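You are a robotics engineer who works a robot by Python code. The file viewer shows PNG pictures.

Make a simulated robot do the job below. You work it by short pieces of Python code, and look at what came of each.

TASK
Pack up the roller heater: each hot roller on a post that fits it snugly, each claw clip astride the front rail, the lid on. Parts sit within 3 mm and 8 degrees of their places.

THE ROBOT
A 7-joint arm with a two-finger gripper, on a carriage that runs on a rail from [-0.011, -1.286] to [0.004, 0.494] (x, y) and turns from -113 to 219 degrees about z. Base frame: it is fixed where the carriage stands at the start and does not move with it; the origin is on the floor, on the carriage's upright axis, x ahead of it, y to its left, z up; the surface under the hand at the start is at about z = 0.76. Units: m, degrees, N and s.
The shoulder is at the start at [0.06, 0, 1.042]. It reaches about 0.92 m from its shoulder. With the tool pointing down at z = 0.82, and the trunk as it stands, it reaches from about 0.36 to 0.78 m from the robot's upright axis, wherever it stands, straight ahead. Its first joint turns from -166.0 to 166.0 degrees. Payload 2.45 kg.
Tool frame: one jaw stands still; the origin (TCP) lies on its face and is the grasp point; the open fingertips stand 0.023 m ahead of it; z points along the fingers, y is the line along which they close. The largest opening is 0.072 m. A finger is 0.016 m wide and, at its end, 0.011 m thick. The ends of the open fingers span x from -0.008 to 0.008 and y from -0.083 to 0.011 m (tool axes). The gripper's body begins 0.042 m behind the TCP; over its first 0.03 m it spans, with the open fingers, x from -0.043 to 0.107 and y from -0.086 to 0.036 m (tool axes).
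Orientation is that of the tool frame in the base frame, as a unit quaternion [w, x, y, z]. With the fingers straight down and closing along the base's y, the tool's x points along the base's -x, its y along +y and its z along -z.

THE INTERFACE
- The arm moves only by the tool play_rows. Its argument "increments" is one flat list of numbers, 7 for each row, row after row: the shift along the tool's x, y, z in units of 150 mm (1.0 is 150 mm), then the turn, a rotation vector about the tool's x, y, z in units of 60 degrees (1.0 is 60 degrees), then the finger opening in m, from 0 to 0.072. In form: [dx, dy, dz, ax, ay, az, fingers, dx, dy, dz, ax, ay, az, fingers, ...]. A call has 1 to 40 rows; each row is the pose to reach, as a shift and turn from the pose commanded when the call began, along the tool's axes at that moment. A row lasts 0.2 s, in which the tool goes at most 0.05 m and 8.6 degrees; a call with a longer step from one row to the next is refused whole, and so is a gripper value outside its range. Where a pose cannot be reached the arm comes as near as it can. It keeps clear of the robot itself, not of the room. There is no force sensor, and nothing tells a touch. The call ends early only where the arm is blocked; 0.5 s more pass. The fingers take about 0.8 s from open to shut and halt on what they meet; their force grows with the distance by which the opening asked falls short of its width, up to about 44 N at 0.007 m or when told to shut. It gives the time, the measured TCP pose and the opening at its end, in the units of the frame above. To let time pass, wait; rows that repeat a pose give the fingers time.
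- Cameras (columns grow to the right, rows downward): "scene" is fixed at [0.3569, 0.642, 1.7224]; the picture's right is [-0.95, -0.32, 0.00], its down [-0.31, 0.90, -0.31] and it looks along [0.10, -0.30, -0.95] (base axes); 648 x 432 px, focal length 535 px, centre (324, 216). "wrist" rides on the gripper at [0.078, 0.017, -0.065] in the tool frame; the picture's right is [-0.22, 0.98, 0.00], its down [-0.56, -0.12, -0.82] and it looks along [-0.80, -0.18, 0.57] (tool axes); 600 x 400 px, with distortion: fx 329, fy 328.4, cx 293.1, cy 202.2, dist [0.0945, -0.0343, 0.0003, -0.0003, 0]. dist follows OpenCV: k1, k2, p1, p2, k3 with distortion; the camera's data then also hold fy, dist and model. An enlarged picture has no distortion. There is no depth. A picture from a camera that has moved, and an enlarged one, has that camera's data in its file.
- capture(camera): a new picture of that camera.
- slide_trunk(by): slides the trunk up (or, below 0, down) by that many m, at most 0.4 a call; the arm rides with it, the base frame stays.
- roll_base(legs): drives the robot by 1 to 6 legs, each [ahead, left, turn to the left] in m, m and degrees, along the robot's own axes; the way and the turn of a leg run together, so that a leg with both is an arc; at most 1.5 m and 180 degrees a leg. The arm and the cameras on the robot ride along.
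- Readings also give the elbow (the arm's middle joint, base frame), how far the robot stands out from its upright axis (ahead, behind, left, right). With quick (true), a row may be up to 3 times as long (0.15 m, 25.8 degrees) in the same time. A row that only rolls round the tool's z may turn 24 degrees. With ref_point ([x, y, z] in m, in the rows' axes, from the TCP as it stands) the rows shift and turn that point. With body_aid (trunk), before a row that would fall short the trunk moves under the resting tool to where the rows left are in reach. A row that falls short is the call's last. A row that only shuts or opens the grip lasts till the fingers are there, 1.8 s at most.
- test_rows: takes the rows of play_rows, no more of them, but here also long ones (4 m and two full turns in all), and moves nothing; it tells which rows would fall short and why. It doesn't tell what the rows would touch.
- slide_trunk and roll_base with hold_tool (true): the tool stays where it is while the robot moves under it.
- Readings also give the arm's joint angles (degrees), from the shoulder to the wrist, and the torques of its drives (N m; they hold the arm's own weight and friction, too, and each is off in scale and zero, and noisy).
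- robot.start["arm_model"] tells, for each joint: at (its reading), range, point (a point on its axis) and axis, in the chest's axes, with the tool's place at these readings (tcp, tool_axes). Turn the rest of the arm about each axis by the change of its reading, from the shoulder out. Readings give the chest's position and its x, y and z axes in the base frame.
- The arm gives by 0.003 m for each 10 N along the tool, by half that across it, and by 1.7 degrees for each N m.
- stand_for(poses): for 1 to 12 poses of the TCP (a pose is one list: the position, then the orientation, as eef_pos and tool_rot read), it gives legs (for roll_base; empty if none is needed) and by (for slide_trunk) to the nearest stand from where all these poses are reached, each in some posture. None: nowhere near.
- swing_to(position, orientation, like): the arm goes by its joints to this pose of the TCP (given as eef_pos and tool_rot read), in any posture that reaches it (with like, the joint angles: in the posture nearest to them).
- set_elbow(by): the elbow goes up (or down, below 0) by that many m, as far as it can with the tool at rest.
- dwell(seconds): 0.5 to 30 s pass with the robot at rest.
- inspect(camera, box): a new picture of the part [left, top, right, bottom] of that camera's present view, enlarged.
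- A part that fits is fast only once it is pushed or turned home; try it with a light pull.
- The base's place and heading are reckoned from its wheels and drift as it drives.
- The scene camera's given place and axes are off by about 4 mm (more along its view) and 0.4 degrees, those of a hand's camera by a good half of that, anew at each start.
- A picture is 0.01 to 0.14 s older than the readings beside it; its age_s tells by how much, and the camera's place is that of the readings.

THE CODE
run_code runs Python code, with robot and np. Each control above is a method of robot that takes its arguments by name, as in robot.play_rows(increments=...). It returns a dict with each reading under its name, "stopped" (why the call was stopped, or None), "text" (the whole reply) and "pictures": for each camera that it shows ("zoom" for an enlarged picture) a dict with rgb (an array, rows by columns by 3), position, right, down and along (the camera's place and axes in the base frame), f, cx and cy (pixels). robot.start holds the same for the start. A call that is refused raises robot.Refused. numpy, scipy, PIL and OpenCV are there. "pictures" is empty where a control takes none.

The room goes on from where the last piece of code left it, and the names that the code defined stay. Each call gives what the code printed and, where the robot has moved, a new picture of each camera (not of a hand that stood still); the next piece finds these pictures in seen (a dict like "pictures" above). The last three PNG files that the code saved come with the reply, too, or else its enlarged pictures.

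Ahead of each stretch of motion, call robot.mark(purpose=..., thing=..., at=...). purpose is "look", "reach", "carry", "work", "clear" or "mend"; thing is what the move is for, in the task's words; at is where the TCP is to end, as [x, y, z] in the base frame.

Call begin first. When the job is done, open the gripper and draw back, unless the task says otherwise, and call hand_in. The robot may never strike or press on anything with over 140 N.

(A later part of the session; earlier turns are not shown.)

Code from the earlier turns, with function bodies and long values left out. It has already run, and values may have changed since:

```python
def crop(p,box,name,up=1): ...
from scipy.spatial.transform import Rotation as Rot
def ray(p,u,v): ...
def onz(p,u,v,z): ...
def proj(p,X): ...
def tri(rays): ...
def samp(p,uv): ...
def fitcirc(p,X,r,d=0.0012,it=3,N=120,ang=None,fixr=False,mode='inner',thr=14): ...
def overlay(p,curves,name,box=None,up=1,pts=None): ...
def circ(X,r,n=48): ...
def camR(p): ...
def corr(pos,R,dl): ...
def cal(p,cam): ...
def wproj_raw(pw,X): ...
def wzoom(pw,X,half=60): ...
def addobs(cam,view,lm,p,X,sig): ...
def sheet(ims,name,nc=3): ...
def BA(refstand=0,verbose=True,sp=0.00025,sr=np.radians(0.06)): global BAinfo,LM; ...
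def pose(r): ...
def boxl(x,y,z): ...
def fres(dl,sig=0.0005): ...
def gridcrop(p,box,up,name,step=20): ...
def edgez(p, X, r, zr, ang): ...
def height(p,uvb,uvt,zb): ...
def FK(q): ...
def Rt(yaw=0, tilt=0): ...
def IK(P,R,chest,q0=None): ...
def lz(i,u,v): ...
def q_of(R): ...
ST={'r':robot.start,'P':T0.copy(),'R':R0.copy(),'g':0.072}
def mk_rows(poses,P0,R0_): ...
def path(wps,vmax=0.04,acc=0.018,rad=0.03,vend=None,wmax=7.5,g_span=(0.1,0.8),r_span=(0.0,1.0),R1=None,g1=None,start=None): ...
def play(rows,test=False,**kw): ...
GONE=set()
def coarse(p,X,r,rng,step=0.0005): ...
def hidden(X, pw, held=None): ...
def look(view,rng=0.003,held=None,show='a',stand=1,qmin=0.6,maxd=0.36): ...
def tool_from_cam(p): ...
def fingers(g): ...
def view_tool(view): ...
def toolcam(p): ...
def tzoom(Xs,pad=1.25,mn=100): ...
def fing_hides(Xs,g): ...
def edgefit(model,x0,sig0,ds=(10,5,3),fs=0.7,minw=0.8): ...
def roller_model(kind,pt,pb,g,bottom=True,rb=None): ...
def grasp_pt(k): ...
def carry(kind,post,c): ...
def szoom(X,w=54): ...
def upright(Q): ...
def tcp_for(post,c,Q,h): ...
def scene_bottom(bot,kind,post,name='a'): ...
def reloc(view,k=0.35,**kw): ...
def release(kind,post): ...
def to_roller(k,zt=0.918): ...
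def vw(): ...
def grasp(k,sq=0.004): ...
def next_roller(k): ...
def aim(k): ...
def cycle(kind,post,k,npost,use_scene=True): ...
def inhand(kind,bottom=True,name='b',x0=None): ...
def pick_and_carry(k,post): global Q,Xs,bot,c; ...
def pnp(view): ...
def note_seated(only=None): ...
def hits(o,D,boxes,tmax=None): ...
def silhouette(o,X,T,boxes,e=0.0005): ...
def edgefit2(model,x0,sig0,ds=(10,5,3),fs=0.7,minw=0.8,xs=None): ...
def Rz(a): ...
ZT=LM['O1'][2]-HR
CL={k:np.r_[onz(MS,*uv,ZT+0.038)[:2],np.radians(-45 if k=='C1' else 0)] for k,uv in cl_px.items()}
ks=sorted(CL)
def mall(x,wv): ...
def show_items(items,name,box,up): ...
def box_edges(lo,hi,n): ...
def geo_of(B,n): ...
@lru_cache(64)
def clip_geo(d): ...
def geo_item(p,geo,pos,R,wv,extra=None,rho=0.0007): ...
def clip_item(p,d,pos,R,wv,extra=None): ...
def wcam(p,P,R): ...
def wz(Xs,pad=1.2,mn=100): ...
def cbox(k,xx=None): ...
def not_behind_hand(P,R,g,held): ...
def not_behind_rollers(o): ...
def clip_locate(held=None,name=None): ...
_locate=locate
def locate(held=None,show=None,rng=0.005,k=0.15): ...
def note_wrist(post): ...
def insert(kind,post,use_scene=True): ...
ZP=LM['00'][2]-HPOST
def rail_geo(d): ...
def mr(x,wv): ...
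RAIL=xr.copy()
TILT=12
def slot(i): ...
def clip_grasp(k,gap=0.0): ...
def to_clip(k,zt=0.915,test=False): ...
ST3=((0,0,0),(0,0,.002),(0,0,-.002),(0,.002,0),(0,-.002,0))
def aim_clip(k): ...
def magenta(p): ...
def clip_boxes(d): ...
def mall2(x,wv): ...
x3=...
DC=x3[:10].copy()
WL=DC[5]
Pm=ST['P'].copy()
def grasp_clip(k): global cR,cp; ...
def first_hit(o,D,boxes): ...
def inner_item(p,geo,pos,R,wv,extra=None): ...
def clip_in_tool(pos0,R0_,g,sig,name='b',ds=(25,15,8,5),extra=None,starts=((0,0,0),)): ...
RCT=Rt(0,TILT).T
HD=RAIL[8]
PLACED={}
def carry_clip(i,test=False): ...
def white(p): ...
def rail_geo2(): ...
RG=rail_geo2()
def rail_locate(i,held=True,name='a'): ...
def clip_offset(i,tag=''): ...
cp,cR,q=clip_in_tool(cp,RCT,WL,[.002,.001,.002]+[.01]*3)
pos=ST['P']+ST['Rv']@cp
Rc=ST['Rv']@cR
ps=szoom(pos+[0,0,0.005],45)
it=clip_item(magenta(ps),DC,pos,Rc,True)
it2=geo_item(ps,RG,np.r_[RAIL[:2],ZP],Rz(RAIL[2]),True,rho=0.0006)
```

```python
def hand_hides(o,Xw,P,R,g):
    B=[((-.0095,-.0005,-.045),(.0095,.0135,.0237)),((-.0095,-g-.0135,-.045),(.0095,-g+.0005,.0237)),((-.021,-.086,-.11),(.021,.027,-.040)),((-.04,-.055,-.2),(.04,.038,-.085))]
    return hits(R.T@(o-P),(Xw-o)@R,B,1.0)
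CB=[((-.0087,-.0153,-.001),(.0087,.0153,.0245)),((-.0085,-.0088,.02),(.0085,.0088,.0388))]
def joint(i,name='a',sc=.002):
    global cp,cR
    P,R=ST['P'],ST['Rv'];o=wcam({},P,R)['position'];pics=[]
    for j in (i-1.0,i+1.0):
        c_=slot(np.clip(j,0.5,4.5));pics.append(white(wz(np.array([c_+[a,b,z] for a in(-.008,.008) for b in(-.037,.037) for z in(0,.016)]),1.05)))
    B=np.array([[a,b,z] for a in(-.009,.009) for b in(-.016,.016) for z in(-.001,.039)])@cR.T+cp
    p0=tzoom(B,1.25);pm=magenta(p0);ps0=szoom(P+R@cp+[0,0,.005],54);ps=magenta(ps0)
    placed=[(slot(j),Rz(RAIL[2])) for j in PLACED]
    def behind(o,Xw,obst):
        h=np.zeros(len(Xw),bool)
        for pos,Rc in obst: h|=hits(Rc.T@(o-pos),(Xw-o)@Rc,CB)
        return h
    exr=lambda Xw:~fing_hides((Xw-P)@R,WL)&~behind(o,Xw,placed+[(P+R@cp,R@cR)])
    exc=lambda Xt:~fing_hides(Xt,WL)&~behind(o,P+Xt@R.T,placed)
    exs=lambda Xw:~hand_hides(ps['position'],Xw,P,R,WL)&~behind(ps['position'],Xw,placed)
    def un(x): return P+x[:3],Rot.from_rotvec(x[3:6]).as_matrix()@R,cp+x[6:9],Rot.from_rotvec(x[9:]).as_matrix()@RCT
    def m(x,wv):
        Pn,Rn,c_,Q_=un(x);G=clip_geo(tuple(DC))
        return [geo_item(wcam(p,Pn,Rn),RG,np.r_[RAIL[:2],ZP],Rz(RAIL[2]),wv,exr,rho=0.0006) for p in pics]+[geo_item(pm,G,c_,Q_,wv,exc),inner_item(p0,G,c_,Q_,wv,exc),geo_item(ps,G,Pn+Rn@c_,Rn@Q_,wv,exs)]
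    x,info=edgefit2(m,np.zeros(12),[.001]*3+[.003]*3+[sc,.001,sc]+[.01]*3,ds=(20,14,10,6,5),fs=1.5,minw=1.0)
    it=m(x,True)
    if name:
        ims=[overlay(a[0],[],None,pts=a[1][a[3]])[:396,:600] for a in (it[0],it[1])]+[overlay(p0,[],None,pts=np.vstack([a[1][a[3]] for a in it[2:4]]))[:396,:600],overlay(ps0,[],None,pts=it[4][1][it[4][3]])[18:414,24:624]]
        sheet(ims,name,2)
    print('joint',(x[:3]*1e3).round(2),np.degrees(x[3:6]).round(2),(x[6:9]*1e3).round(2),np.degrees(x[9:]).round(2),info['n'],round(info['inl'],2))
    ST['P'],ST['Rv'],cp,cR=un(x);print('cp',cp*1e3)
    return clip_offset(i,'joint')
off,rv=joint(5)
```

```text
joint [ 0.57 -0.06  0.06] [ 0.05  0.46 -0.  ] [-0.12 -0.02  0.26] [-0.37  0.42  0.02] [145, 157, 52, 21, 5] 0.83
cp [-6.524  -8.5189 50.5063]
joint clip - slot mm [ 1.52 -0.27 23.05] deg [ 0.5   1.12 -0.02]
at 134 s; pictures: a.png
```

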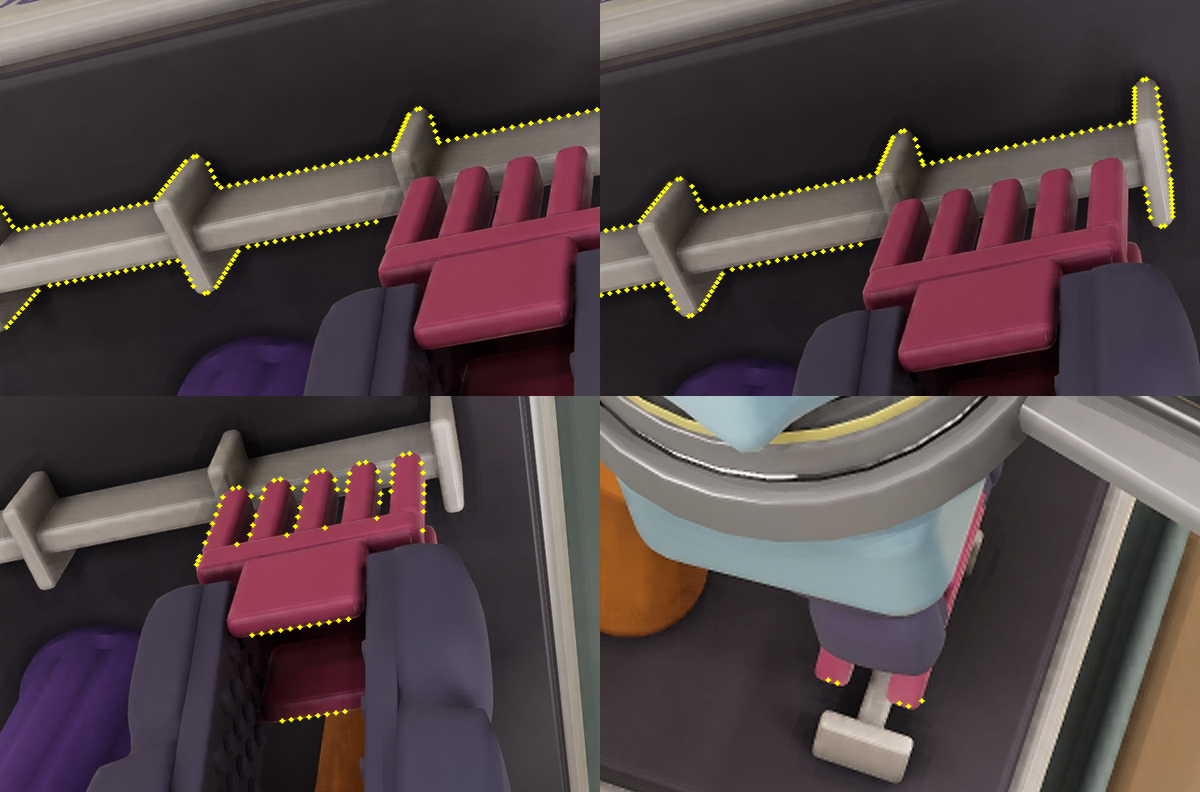

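```python
def scene_x(i,verbose=True):
    pos=ST['P']+ST['Rv']@cp;ps0=szoom(pos+[0,0,.005],54);ps=magenta(ps0);out=[]
    xs=np.arange(-0.012,0.012,0.00005)
    for dz in np.arange(0.0,0.0201,0.001):
        X=pos+np.stack([xs,0*xs+DC[0]/2,0*xs+dz],1);v=samp(ps,proj(ps,X))[0][:,0]
        hi=np.percentile(v,90)
        if hi<25: continue
        b=v>0.5*hi;e=xs[1:][b[1:]!=b[:-1]]
        if len(e)==4 and abs(e[3]-e[0]-0.0158)<0.0009 and abs((e[1]-e[0])-(e[3]-e[2]))<0.0007: out.append(np.r_[dz,e])
    if not out: print('scene: legs not seen');return None
    out=np.array(out);m=out[:,1:].mean(1)
    dx=np.median(m[:4])+pos[0]-slot(i)[0]
    if verbose: print('scene legs: n',len(out),'dz',out[[0,-1],0]*1e3,'width',round(np.median(out[:,4]-out[:,1])*1e3,2),'gap',round(np.median(out[:,3]-out[:,2])*1e3,2),'x off mm',round(dx*1e3,2))
    return dx
dx=scene_x(5)
```

```text
scene legs: n 11 dz [ 1. 11.] width 16.1 gap 6.05 x off mm 2.01
at 134 s; pictures: 501_zoom.png
```

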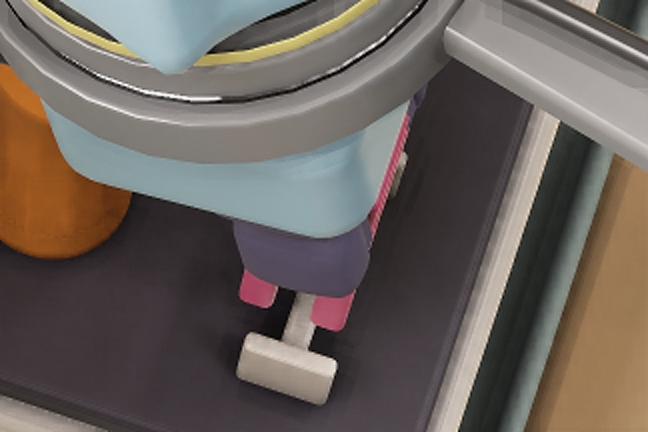

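```python
P=ST['P']-[dx,off[1],off[2]-0.0188]
r=play(path([P],vmax=0.006,acc=0.004))
off,rv=joint(5,sc=.0005);dx=scene_x(5)
```

```text
t=135.2 n=2 pos=[0.367  0.343  0.8757] err mm=[-4.2 -1.3  0.4] deg=[ 0.11 -0.29  0.12] grip=0.0153 stopped=None
joint [-0.81 -0.11  0.76] [0.11 0.54 0.01] [0.15 0.08 0.13] [-0.13  0.77 -0.07] [129, 130, 52, 22, 6] 0.8
cp [-6.3742 -8.4368 50.6317]
joint clip - slot mm [-1.95  0.07 19.51] deg [0.39 2.   0.12]
scene legs: n 12 dz [ 0. 11.] width 16.1 gap 6.1 x off mm -1.47
at 135 s; pictures: scene, wrist, a.png
```

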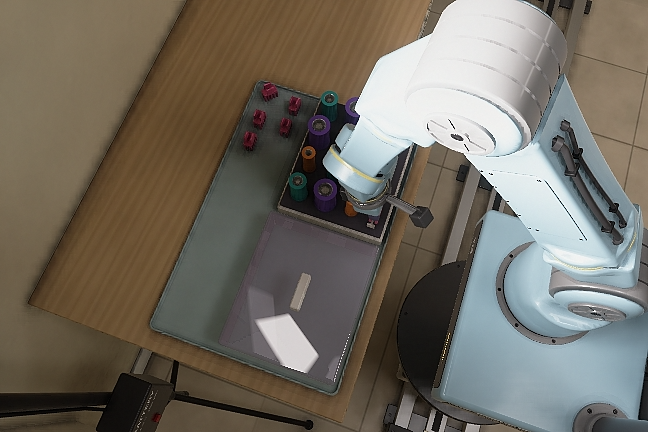

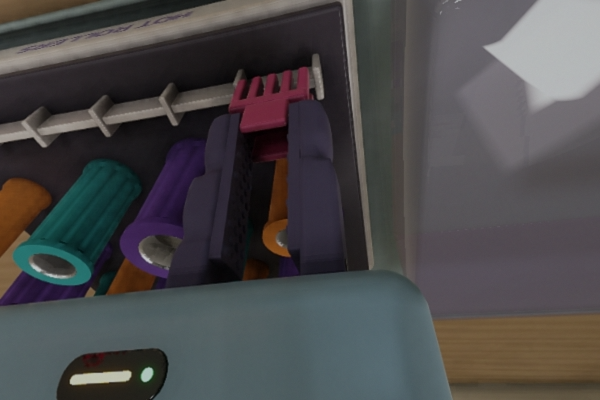

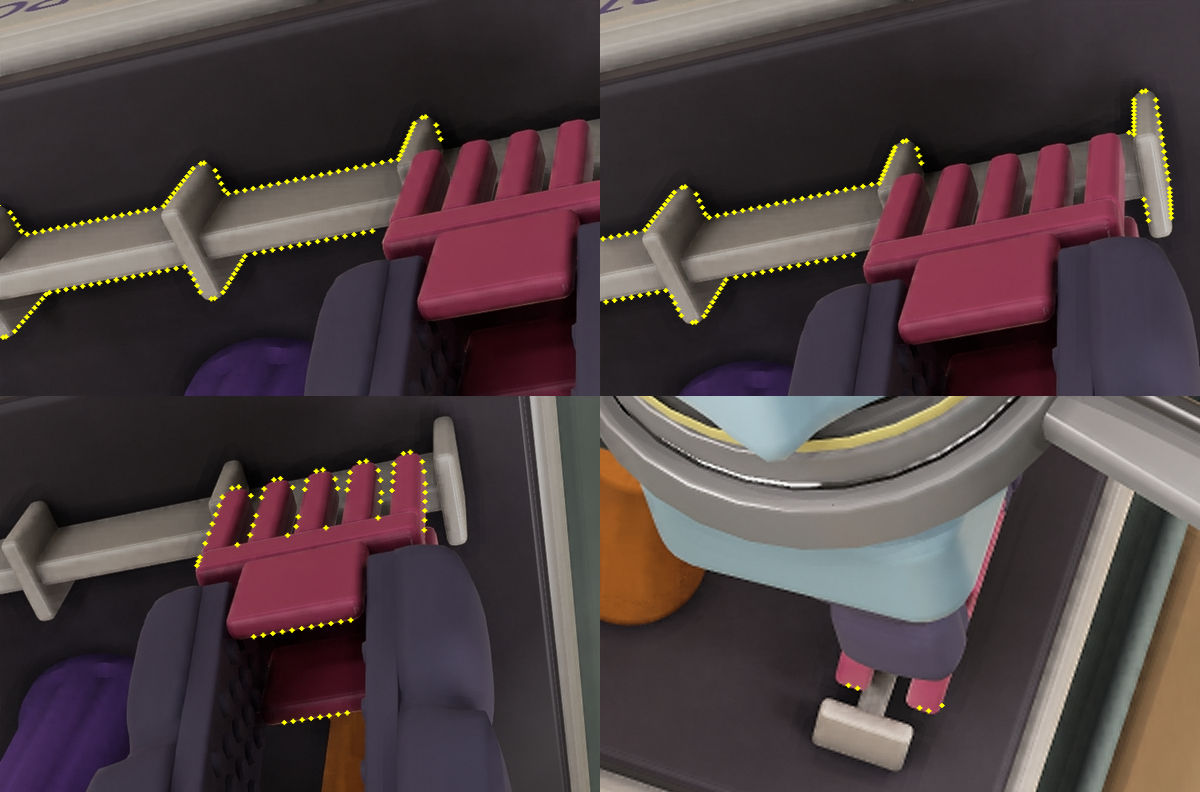

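```python
print(ST['r']['joint angles'],ST['r']['joint torques'])
RCT=Rt(0,TILT).T
P=ST['P']-[dx*0.9,off[1],off[2]-0.0177]
r=play(path([P],vmax=0.006,acc=0.004));print(r['joint angles'],r['joint torques'])
ST['Rv']=ST['R'].copy();cR=RCT.copy()
ST['P']=slot(5)+[0,0,0.0177]-ST['Rv']@cp
off,rv=joint(5,sc=.0005);dx=scene_x(5)
```

```text
[-3.1, 32.5, -11.5, 137.6, 6.1, 26.1, -26.0] [0.66, -15.4, -3.44, -2.87, -0.37, 0.18, 0.4]
t=136.0 n=2 pos=[0.3686 0.3439 0.8742] err mm=[-3.1 -0.2 -0.1] deg=[ 0.11 -0.29  0.12] grip=0.0153 stopped=None
[-2.8, 33.1, -11.3, 137.4, 6.3, 25.7, -26.0] [0.7, -14.98, -3.29, -2.68, -0.34, 0.04, 0.47]
joint [-0.09 -0.31 -1.57] [0.05 0.59 0.08] [-0.14 -0.04  0.24] [-0.06  0.87 -0.09] [122, 125, 54, 20, 6] 0.81
cp [-6.5155 -8.4741 50.8762]
joint clip - slot mm [-0.52 -0.3  15.9 ] deg [0.13 1.45 0.15]
scene legs: n 12 dz [ 1. 12.] width 16.2 gap 6.12 x off mm 0.01
at 136 s; pictures: scene, wrist, a.png
```

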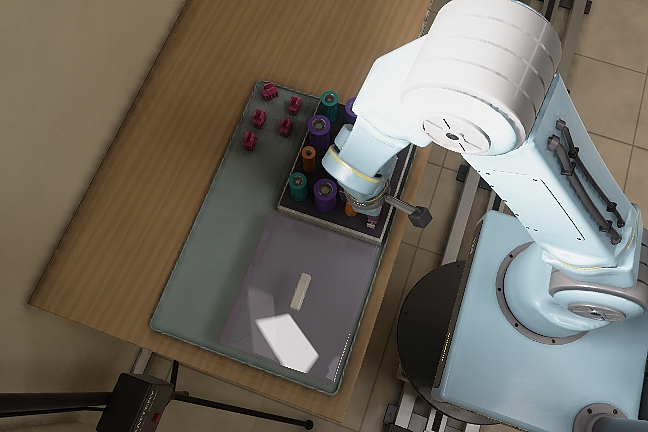

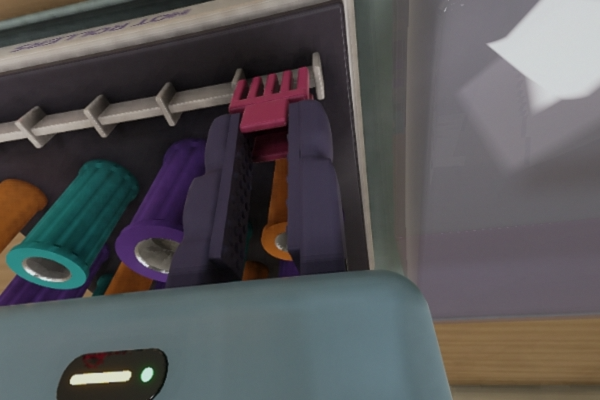

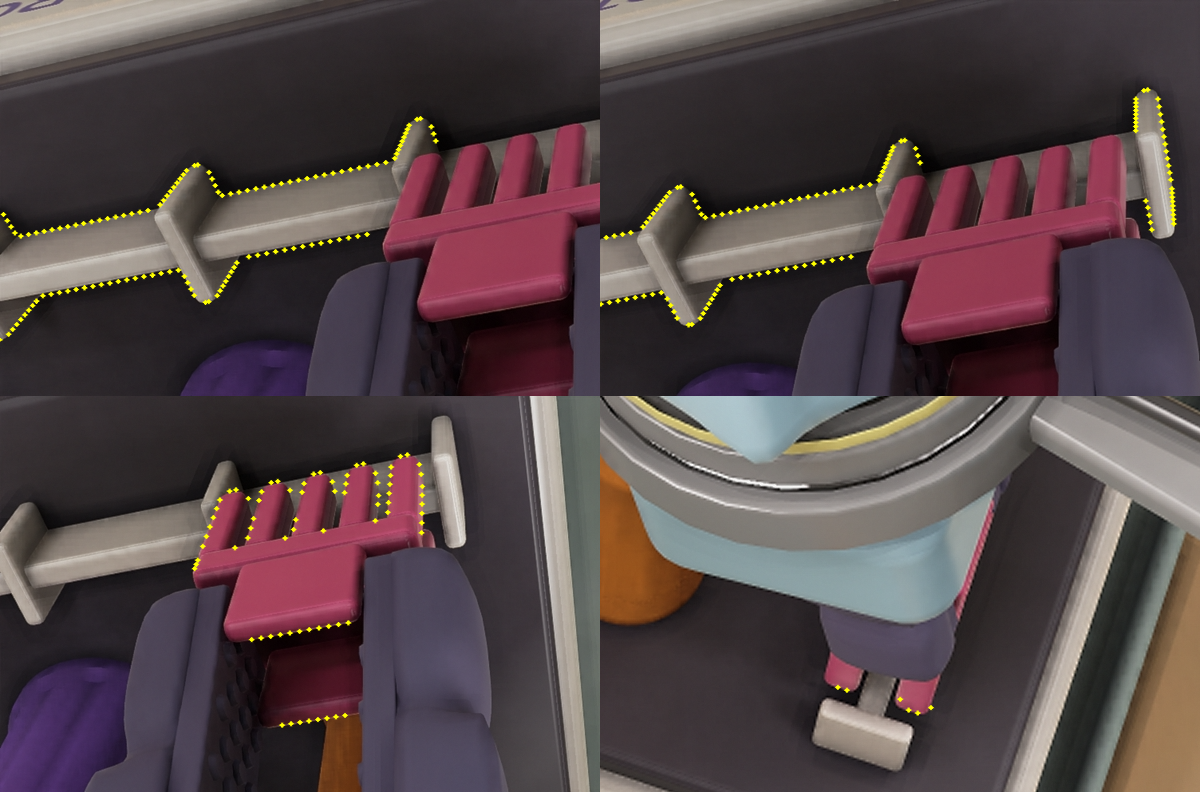

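```python
def seat_clip(i,dx,off):
    global cR
    cp0=cp.copy();P=ST['P']-[dx*0.8,off[1]*0.8,0]
    h=off[2];rows=path([P-[0,0,max(h-0.0165,0.0005)],P-[0,0,h+0.0001]],rad=0.001,vmax=0.005,acc=0.003,vend=[(0,max(h-0.012,0.002),0.0028)])
    r=play(rows);print(r['joint torques'])
    ST['Rv']=ST['R'].copy();cR=RCT.copy()
    off,rv=joint(i,sc=.001);dx=scene_x(i);print('slip',((cp-cp0)*1e3).round(2))
    return off,rv,dx,cp-cp0
off,rv,dx,slip=seat_clip(5,dx,off)
```

```text
t=137.2 n=5 pos=[0.3682 0.3424 0.8585] err mm=[-2.9 -1.8  1.7] deg=[ 0.1  -0.29  0.01] grip=0.0153 stopped=None
[0.23, -15.76, -3.27, -1.49, -0.11, 0.03, 0.43]
joint [-0.77 -0.01  1.02] [0.14 0.48 0.06] [-0.34 -0.41  0.46] [ 0.21  0.97 -0.01] [114, 93, 55, 20, 3] 0.81
cp [-6.86   -8.8796 51.3382]
joint clip - slot mm [-0.96 -0.39  0.37] deg [-0.06  1.45  0.11]
scene: legs not seen
slip [-0.34 -0.41  0.46]
at 137 s; pictures: scene, wrist, a.png
```

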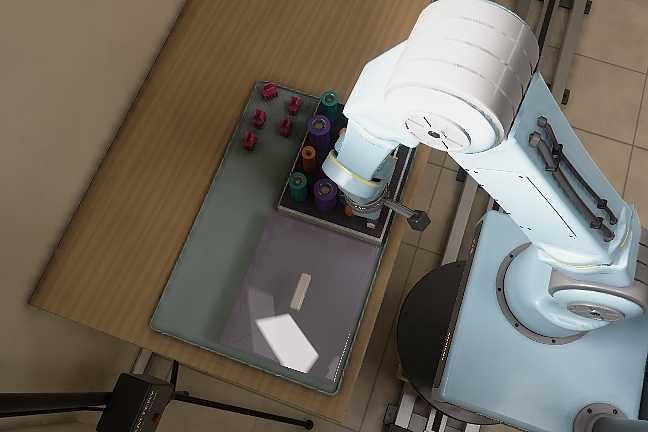

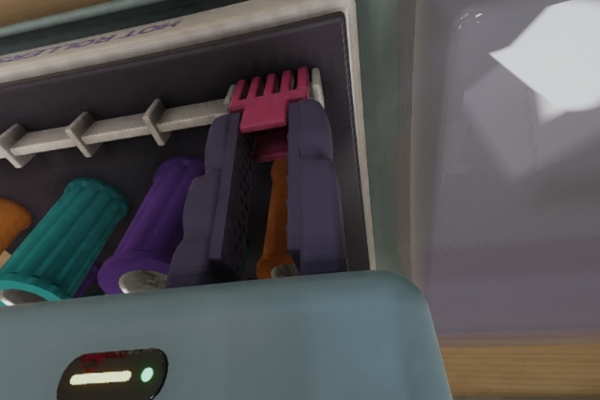

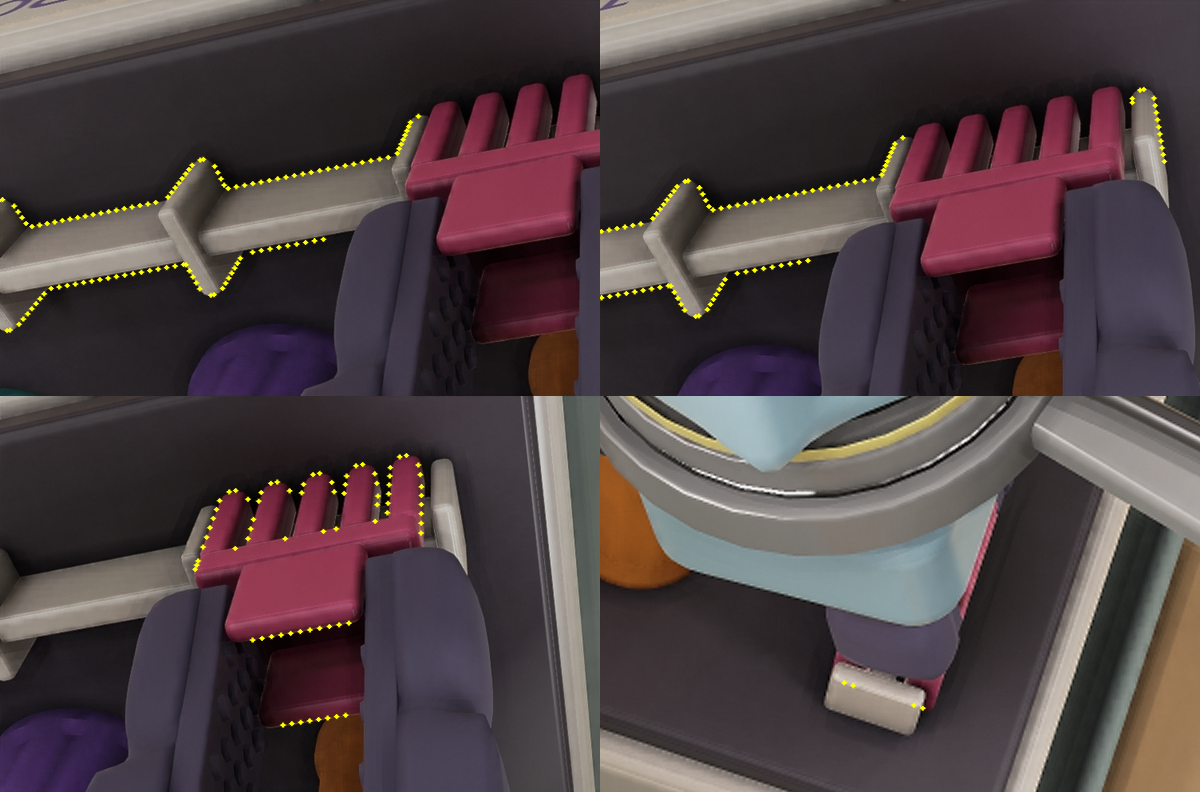

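```python
def release_clip(i):
    P=ST['P'];robot.mark(purpose='clear',thing='claw clip',at=[P[0],P[1]+0.0012,0.915])
    PLACED[i]=True
    return play([(P+[0,0.0012,0],ST['R'],0.0215)])
def carry_clip(i,h=0.0215):
    R=Rt(np.degrees(RAIL[2]),TILT);H=slot(i)+[0,0,h]-R@cp;P=ST['P'];zt=0.936
    rows=path([[P[0],P[1],zt],[H[0],H[1],zt],H],rad=[0.04,0.02],R1=R,r_span=(0.15,0.8),vend=[(-0.006,0,0.004)])
    robot.mark(purpose='carry',thing='claw clip',at=list(H-[0,0,h]))
    return play(rows)
def fetch_clip(k,i):
    global off,rv,dx,cR
    to_clip(k);aim_clip(k)
    r,q=grasp_clip(k);assert abs(r['gripper_width']-WL)<0.0025 and q>0.5
    carry_clip(i)
    ST['Rv']=ST['R'].copy();cR=RCT.copy()
    ST['P'],_,q=rail_locate(i,name=None)
    off,rv=joint(i,sc=.001);dx=scene_x(i)
release_clip(5)
fetch_clip('C5',4)
```

```text
t=137.9 n=1 pos=[0.3688 0.3438 0.8584] err mm=[-1.6 -1.6  0.6] deg=[ 0.1  -0.29  0.01] grip=0.0207 stopped=None
t=140.9 n=13 pos=[0.6416 0.2628 0.8383] err mm=[-1.6 -2.3  3.2] deg=[-0.01 -0.18 -0.24] grip=0.0224 stopped=None
clip in tool: shift [-0.01  1.    1.2 ] turn [-0.15  0.14 -0.01] [78, 42] 0.78 sd [0.09 0.04 0.16]
visual - tracked [ 0.07 -0.81  1.16] [-0.15 -0.14  0.02]
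t=142.9 n=7 pos=[0.6432 0.2625 0.8161] err mm=[-0.  -1.6  2. ] deg=[-0.11 -0.29 -0.11] grip=0.0152 stopped=None
clip in tool: shift [0.03 0.45 0.99] turn [-0.79  0.58 -0.07] [49, 23] 0.78 sd [0.13 0.07 0.2 ]
cp [-6.6676 -8.1928 50.6838]
t=146.2 n=15 pos=[0.3697 0.3086 0.8774] err mm=[-1.2 -1.5 -0.9] deg=[-0.11 -0.29  0.15] grip=0.0152 stopped=None
rail [-0.25  0.78 -1.09] [-0.03  0.21  0.05] [120, 58] 0.83 sd [0.12 0.1  0.09]
joint [ 0.28  0.04 -0.07] [-0.06  0.43  0.04] [ 0.15  0.1  -0.15] [-1.09  0.53  0.25] [126, 56, 52, 22, 10] 0.83
cp [-6.5193 -8.0948 50.5379]
joint clip - slot mm [-0.45  0.86 20.55] deg [ 0.95  0.96 -0.43]
scene legs: n 14 dz [ 1. 14.] width 16.02 gap 5.97 x off mm -0.26
at 146 s; pictures: scene, wrist, b.png, a.png
```

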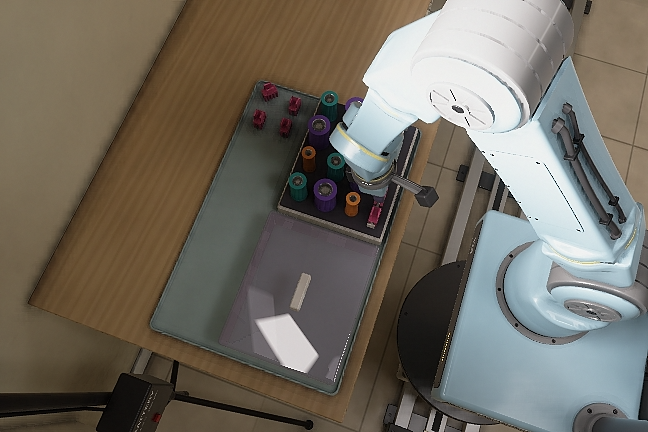

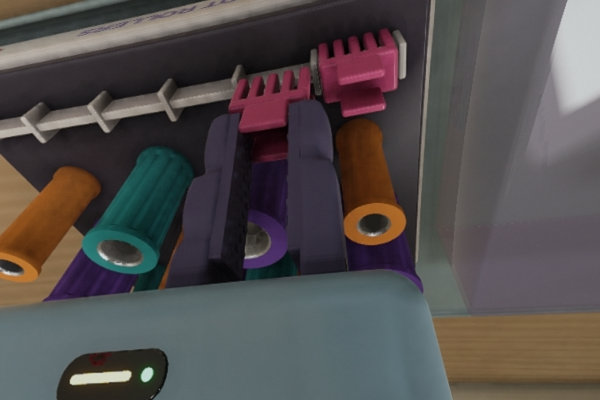

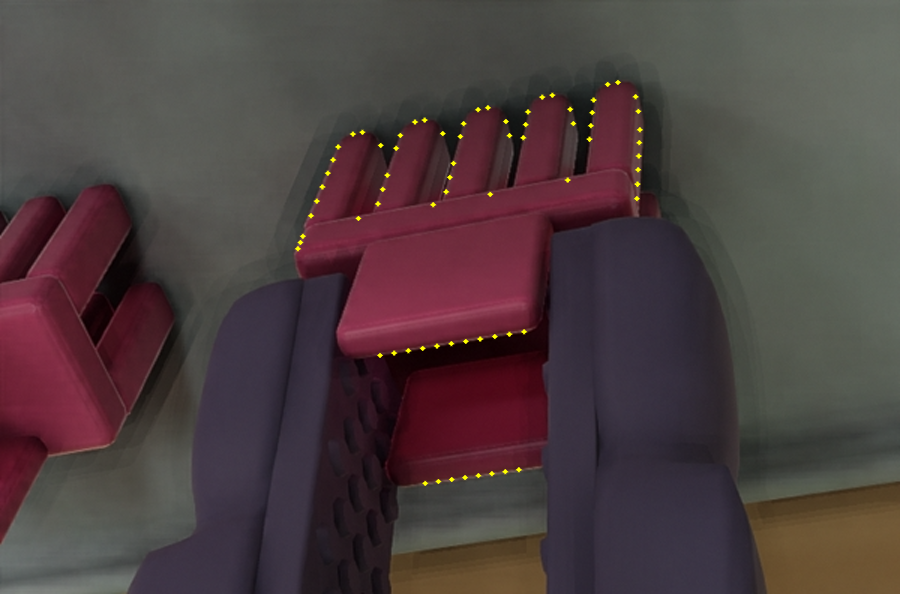

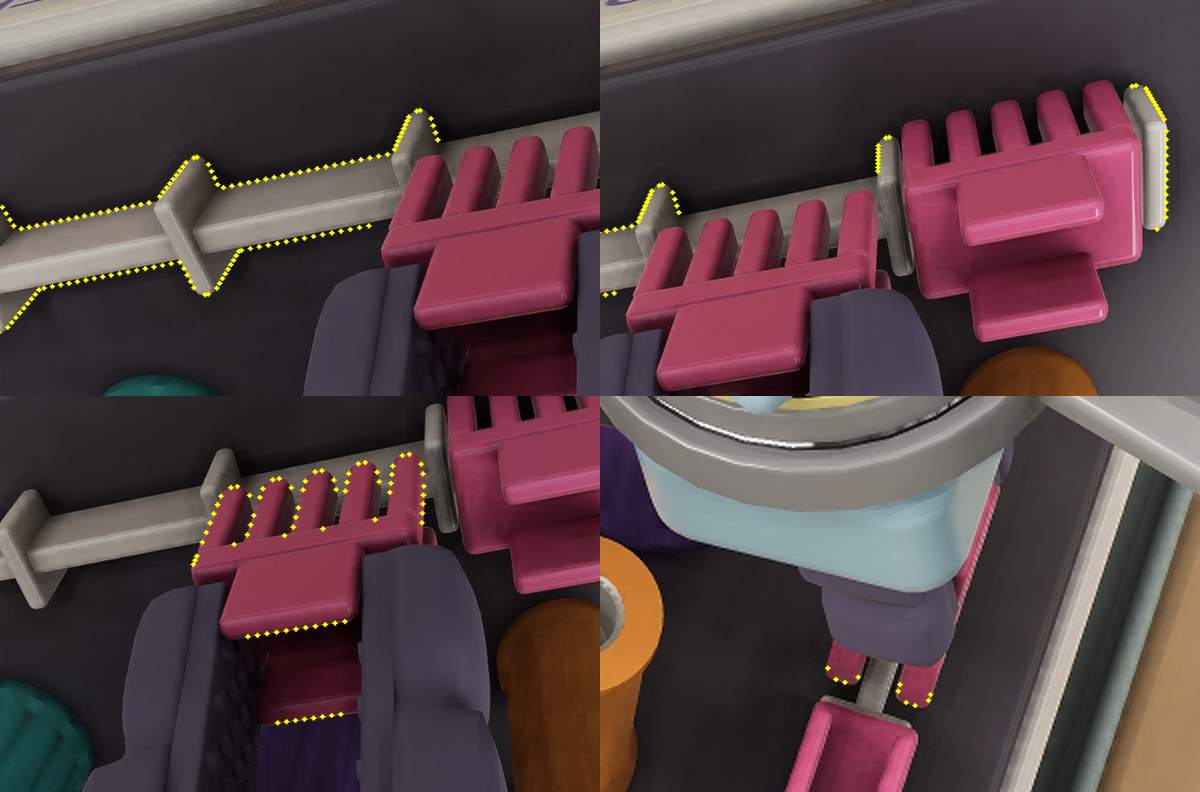

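```python
def approach(i,h=0.017):
    global off,rv,dx,cR
    P=ST['P']-[dx*0.85,off[1]*0.9,off[2]-h]
    play(path([P],vmax=0.006,acc=0.004))
    ST['Rv']=ST['R'].copy();cR=RCT.copy();ST['P']=slot(i)+[0,0,h]-ST['Rv']@cp
    off,rv=joint(i,sc=.0005);dx=scene_x(i)
    if dx is None: dx=off[0]+0.0004
    return abs(dx)<0.0007 and abs(off[1])<0.0007
if approach(4): off,rv,dx,slip=seat_clip(4,dx,off)
```

```text
t=146.9 n=2 pos=[0.3687 0.3084 0.8736] err mm=[-2.4 -1.7  0. ] deg=[-0.01 -0.18  0.02] grip=0.0152 stopped=None
joint [ 0.18  0.02 -0.48] [-0.05  0.42  0.05] [ 0.14  0.02 -0.15] [-0.95  0.55  0.36] [123, 60, 52, 23, 10] 0.85
cp [-6.3792 -8.0793 50.3855]
joint clip - slot mm [-0.28 -0.01 16.74] deg [ 0.8   0.96 -0.51]
scene legs: n 14 dz [ 1. 14.] width 16.05 gap 6.1 x off mm 0.09
t=148.3 n=6 pos=[0.3687 0.3086 0.8576] err mm=[-2.4 -1.4  1.3] deg=[-0.13 -0.29  0.03] grip=0.0152 stopped=None
[1.03, -13.75, -3.93, -1.57, -0.21, 0.07, 0.44]
joint [-0.14 -0.06  0.33] [0.03 0.3  0.09] [-0.02 -0.32  0.27] [-0.32  0.84  0.24] [114, 41, 55, 20, 0] 0.85
cp [-6.4007 -8.3953 50.6516]
joint clip - slot mm [-0.43 -0.31 -0.05] deg [ 0.3   1.14 -0.21]
scene legs: n 4 dz [ 9. 12.] width 16.27 gap 9.85 x off mm 0.1
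slip [-0.02 -0.32  0.27]
at 148 s; pictures: scene, wrist, a.png
```

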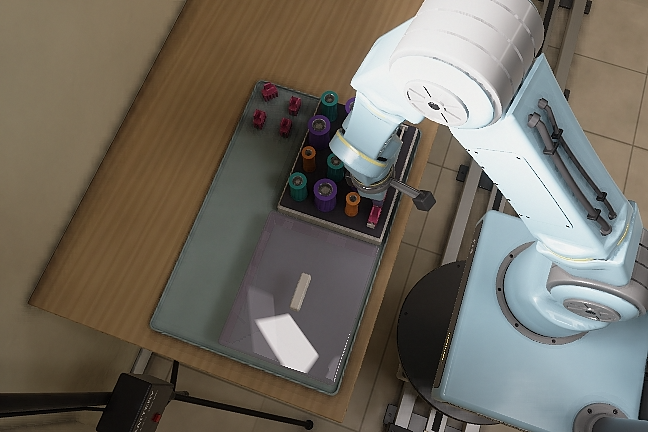

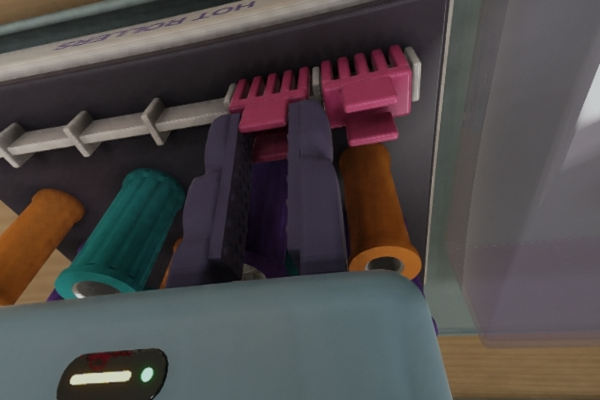

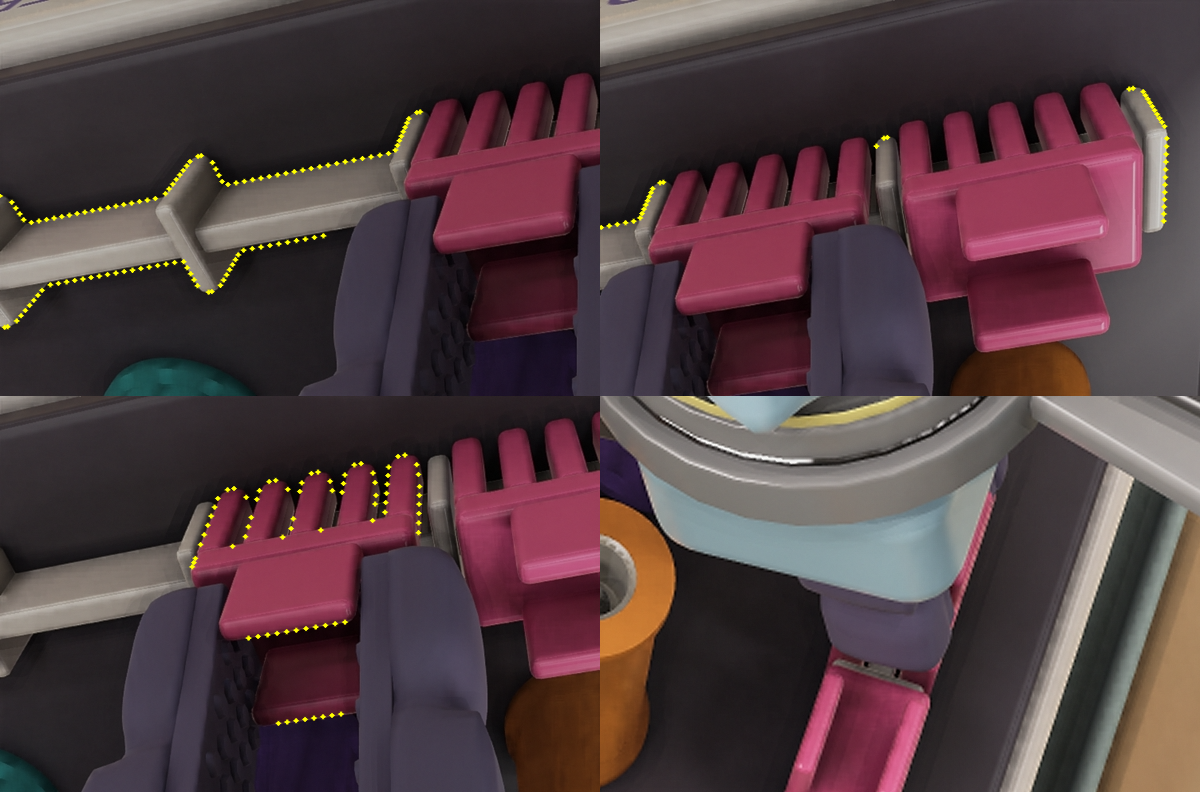

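```python
release_clip(4)
fetch_clip('C4',3)
```

```text
t=149.0 n=1 pos=[0.3682 0.3093 0.8576] err mm=[-2.7 -1.8  1. ] deg=[-0.24 -0.29  0.05] grip=0.0213 stopped=None
t=151.7 n=11 pos=[0.5863 0.2127 0.8363] err mm=[-1.8 -2.6  1.2] deg=[-0.14 -0.41 -0.19] grip=0.0222 stopped=None
clip in tool: shift [ 0.13  0.19 -0.19] turn [-0.42  0.21 -0.04] [75, 42] 0.79 sd [0.09 0.04 0.15]
visual - tracked [-0.18  0.33 -0.27] [-0.42 -0.21  0.04]
t=153.6 n=6 pos=[0.5859 0.2111 0.815 ] err mm=[-2.2 -3.2  0.9] deg=[-0.13 -0.41 -0.08] grip=0.0153 stopped=None
clip in tool: shift [-3.07 -0.19  2.76] turn [-0.12 -2.48  0.03] [51, 20] 0.73 sd [0.13 0.07 0.2 ]
cp [-9.769  -8.834  52.4479]
t=156.5 n=13 pos=[0.3656 0.2758 0.8811] err mm=[-2.5 -0.9  0.4] deg=[-0.13 -0.41  0.03] grip=0.0153 stopped=None
rail [-0.08  0.48  0.32] [0.03 0.18 0.1 ] [138, 33] 0.82 sd [0.15 0.1  0.19]
joint [ 0.26  0.02 -0.07] [-0.    0.37  0.08] [ 1.88  0.66 -2.43] [-1.04  0.7   0.25] [140, 34, 52, 21, 13] 0.83
cp [-7.8859 -8.1729 50.0207]
joint clip - slot mm [-1.47  1.16 24.54] deg [ 0.96  1.07 -0.38]
scene legs: n 16 dz [ 1. 18.] width 15.95 gap 5.9 x off mm -1.27
at 157 s; pictures: scene, wrist, b.png, a.png
```

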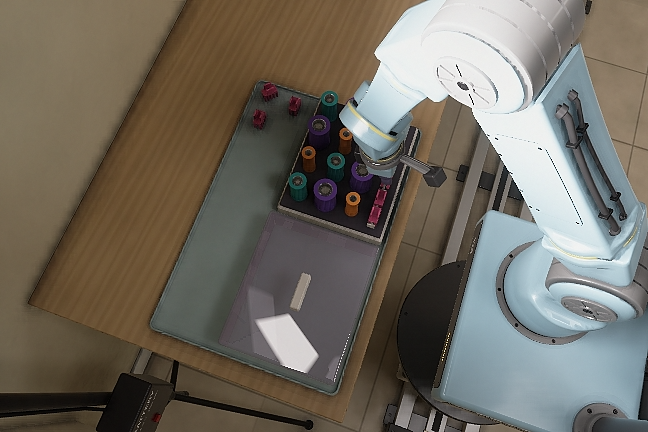

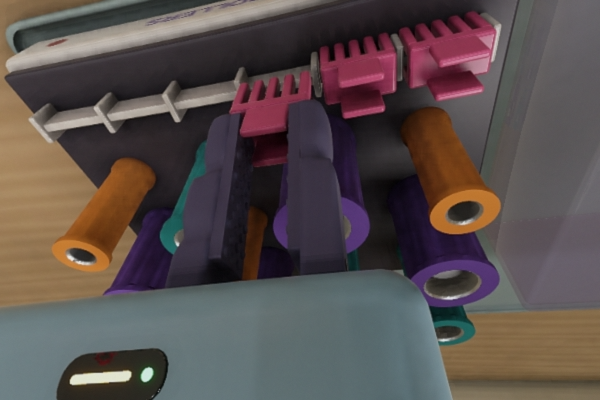

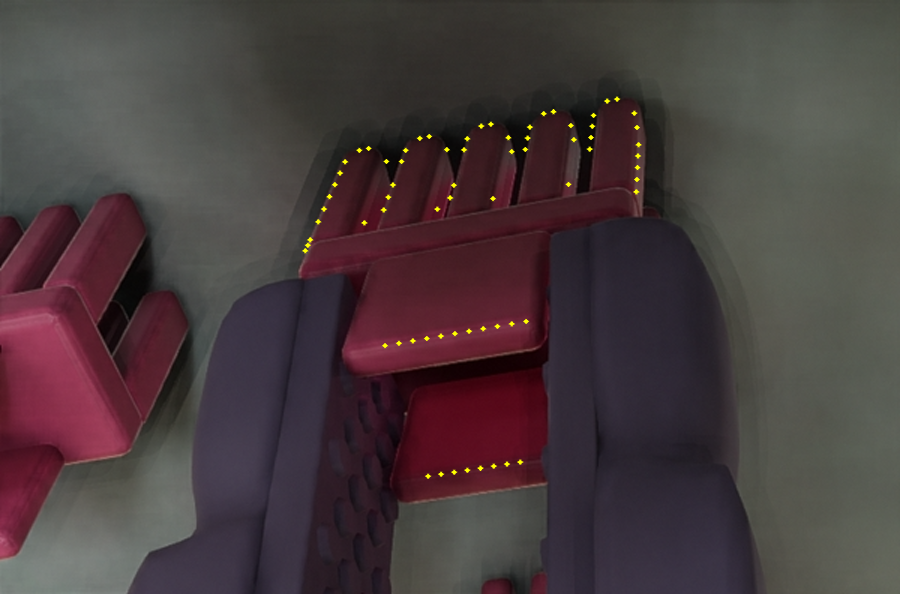

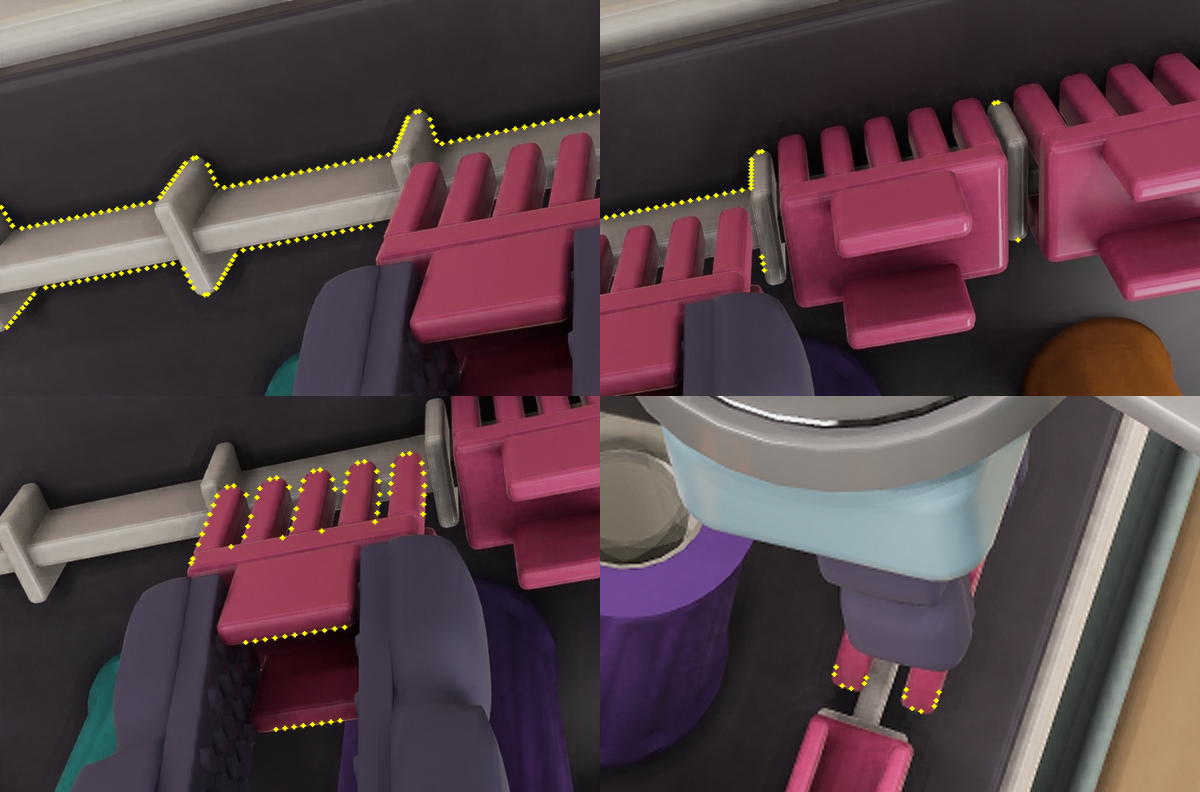

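```python
if approach(3): off,rv,dx,slip=seat_clip(3,dx,off)
```

```text
t=157.6 n=3 pos=[0.367  0.2735 0.8739] err mm=[-2.4 -2.7  0.5] deg=[-0.13 -0.41  0.03] grip=0.0153 stopped=None
joint [-0.55 -0.97 -0.31] [-0.06  0.4   0.06] [0.23 0.09 0.03] [-0.55  1.03  0.2 ] [125, 16, 52, 18, 10] 0.83
cp [-7.6547 -8.0861 50.0536]
joint clip - slot mm [-1.13 -0.94 16.74] deg [ 0.44  1.44 -0.26]
scene legs: n 16 dz [ 1. 18.] width 16.0 gap 6.15 x off mm -0.68
at 158 s; pictures: scene, wrist, a.png
```

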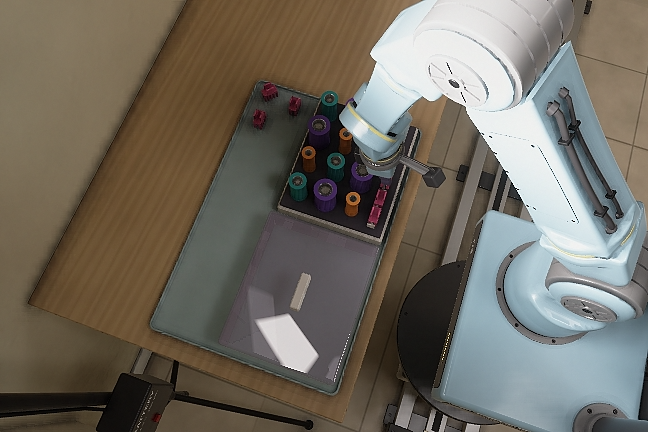

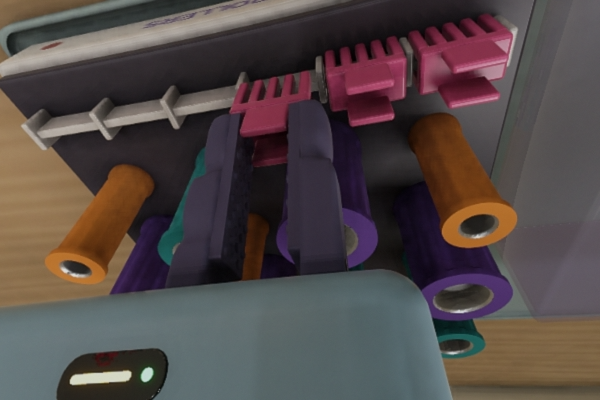

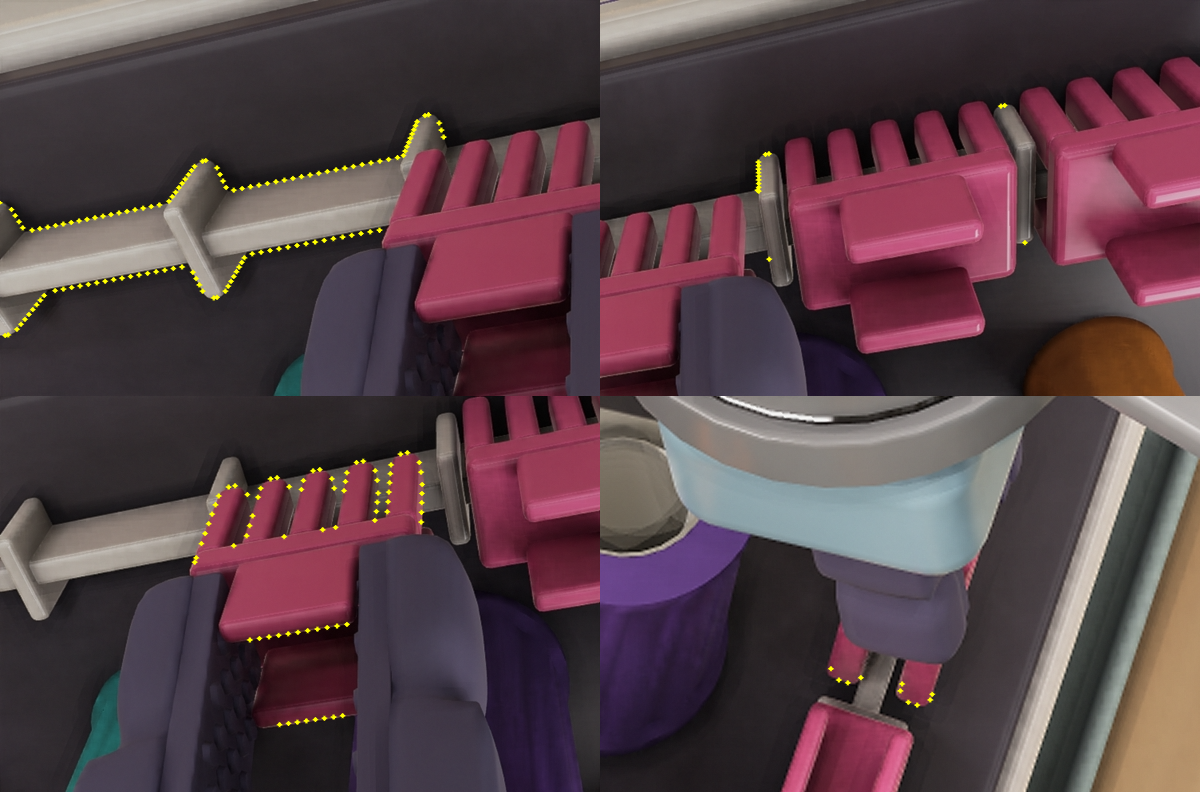

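```python
if approach(3,0.0162): off,rv,dx,slip=seat_clip(3,dx,off)
```

```text
t=158.1 n=1 pos=[0.3686 0.2749 0.8725] err mm=[-0.9 -1.  -0. ] deg=[-0.24 -0.41  0.05] grip=0.0153 stopped=None
joint [-0.01  0.47  0.41] [-0.04  0.39  0.07] [-0.09 -0.07 -0.21] [-0.97  0.66  0.32] [122, 15, 52, 21, 13] 0.82
cp [-7.7442 -8.1571 49.8392]
joint clip - slot mm [-0.21  0.35 16.83] deg [ 0.83  1.05 -0.45]
scene legs: n 14 dz [ 1. 14.] width 16.05 gap 6.17 x off mm 0.15
t=159.5 n=6 pos=[0.3672 0.2744 0.8559] err mm=[-2.4 -1.7 -0.2] deg=[-0.25 -0.41 -0.07] grip=0.0153 stopped=None
[1.12, -14.75, -3.72, -2.52, -0.15, -0.03, 0.37]
joint [-0.7   0.92  0.52] [0.07 0.29 0.12] [-0.09 -0.34  0.37] [-0.55  1.01  0.12] [112, 4, 52, 18, 0] 0.8
cp [-7.8295 -8.4998 50.2046]
joint clip - slot mm [-0.93  0.74  0.02] deg [ 0.58  1.3  -0.11]
scene legs: n 1 dz [17. 17.] width 16.45 gap 13.0 x off mm -0.34
slip [-0.09 -0.34  0.37]
at 159 s; pictures: scene, wrist, a.png
```

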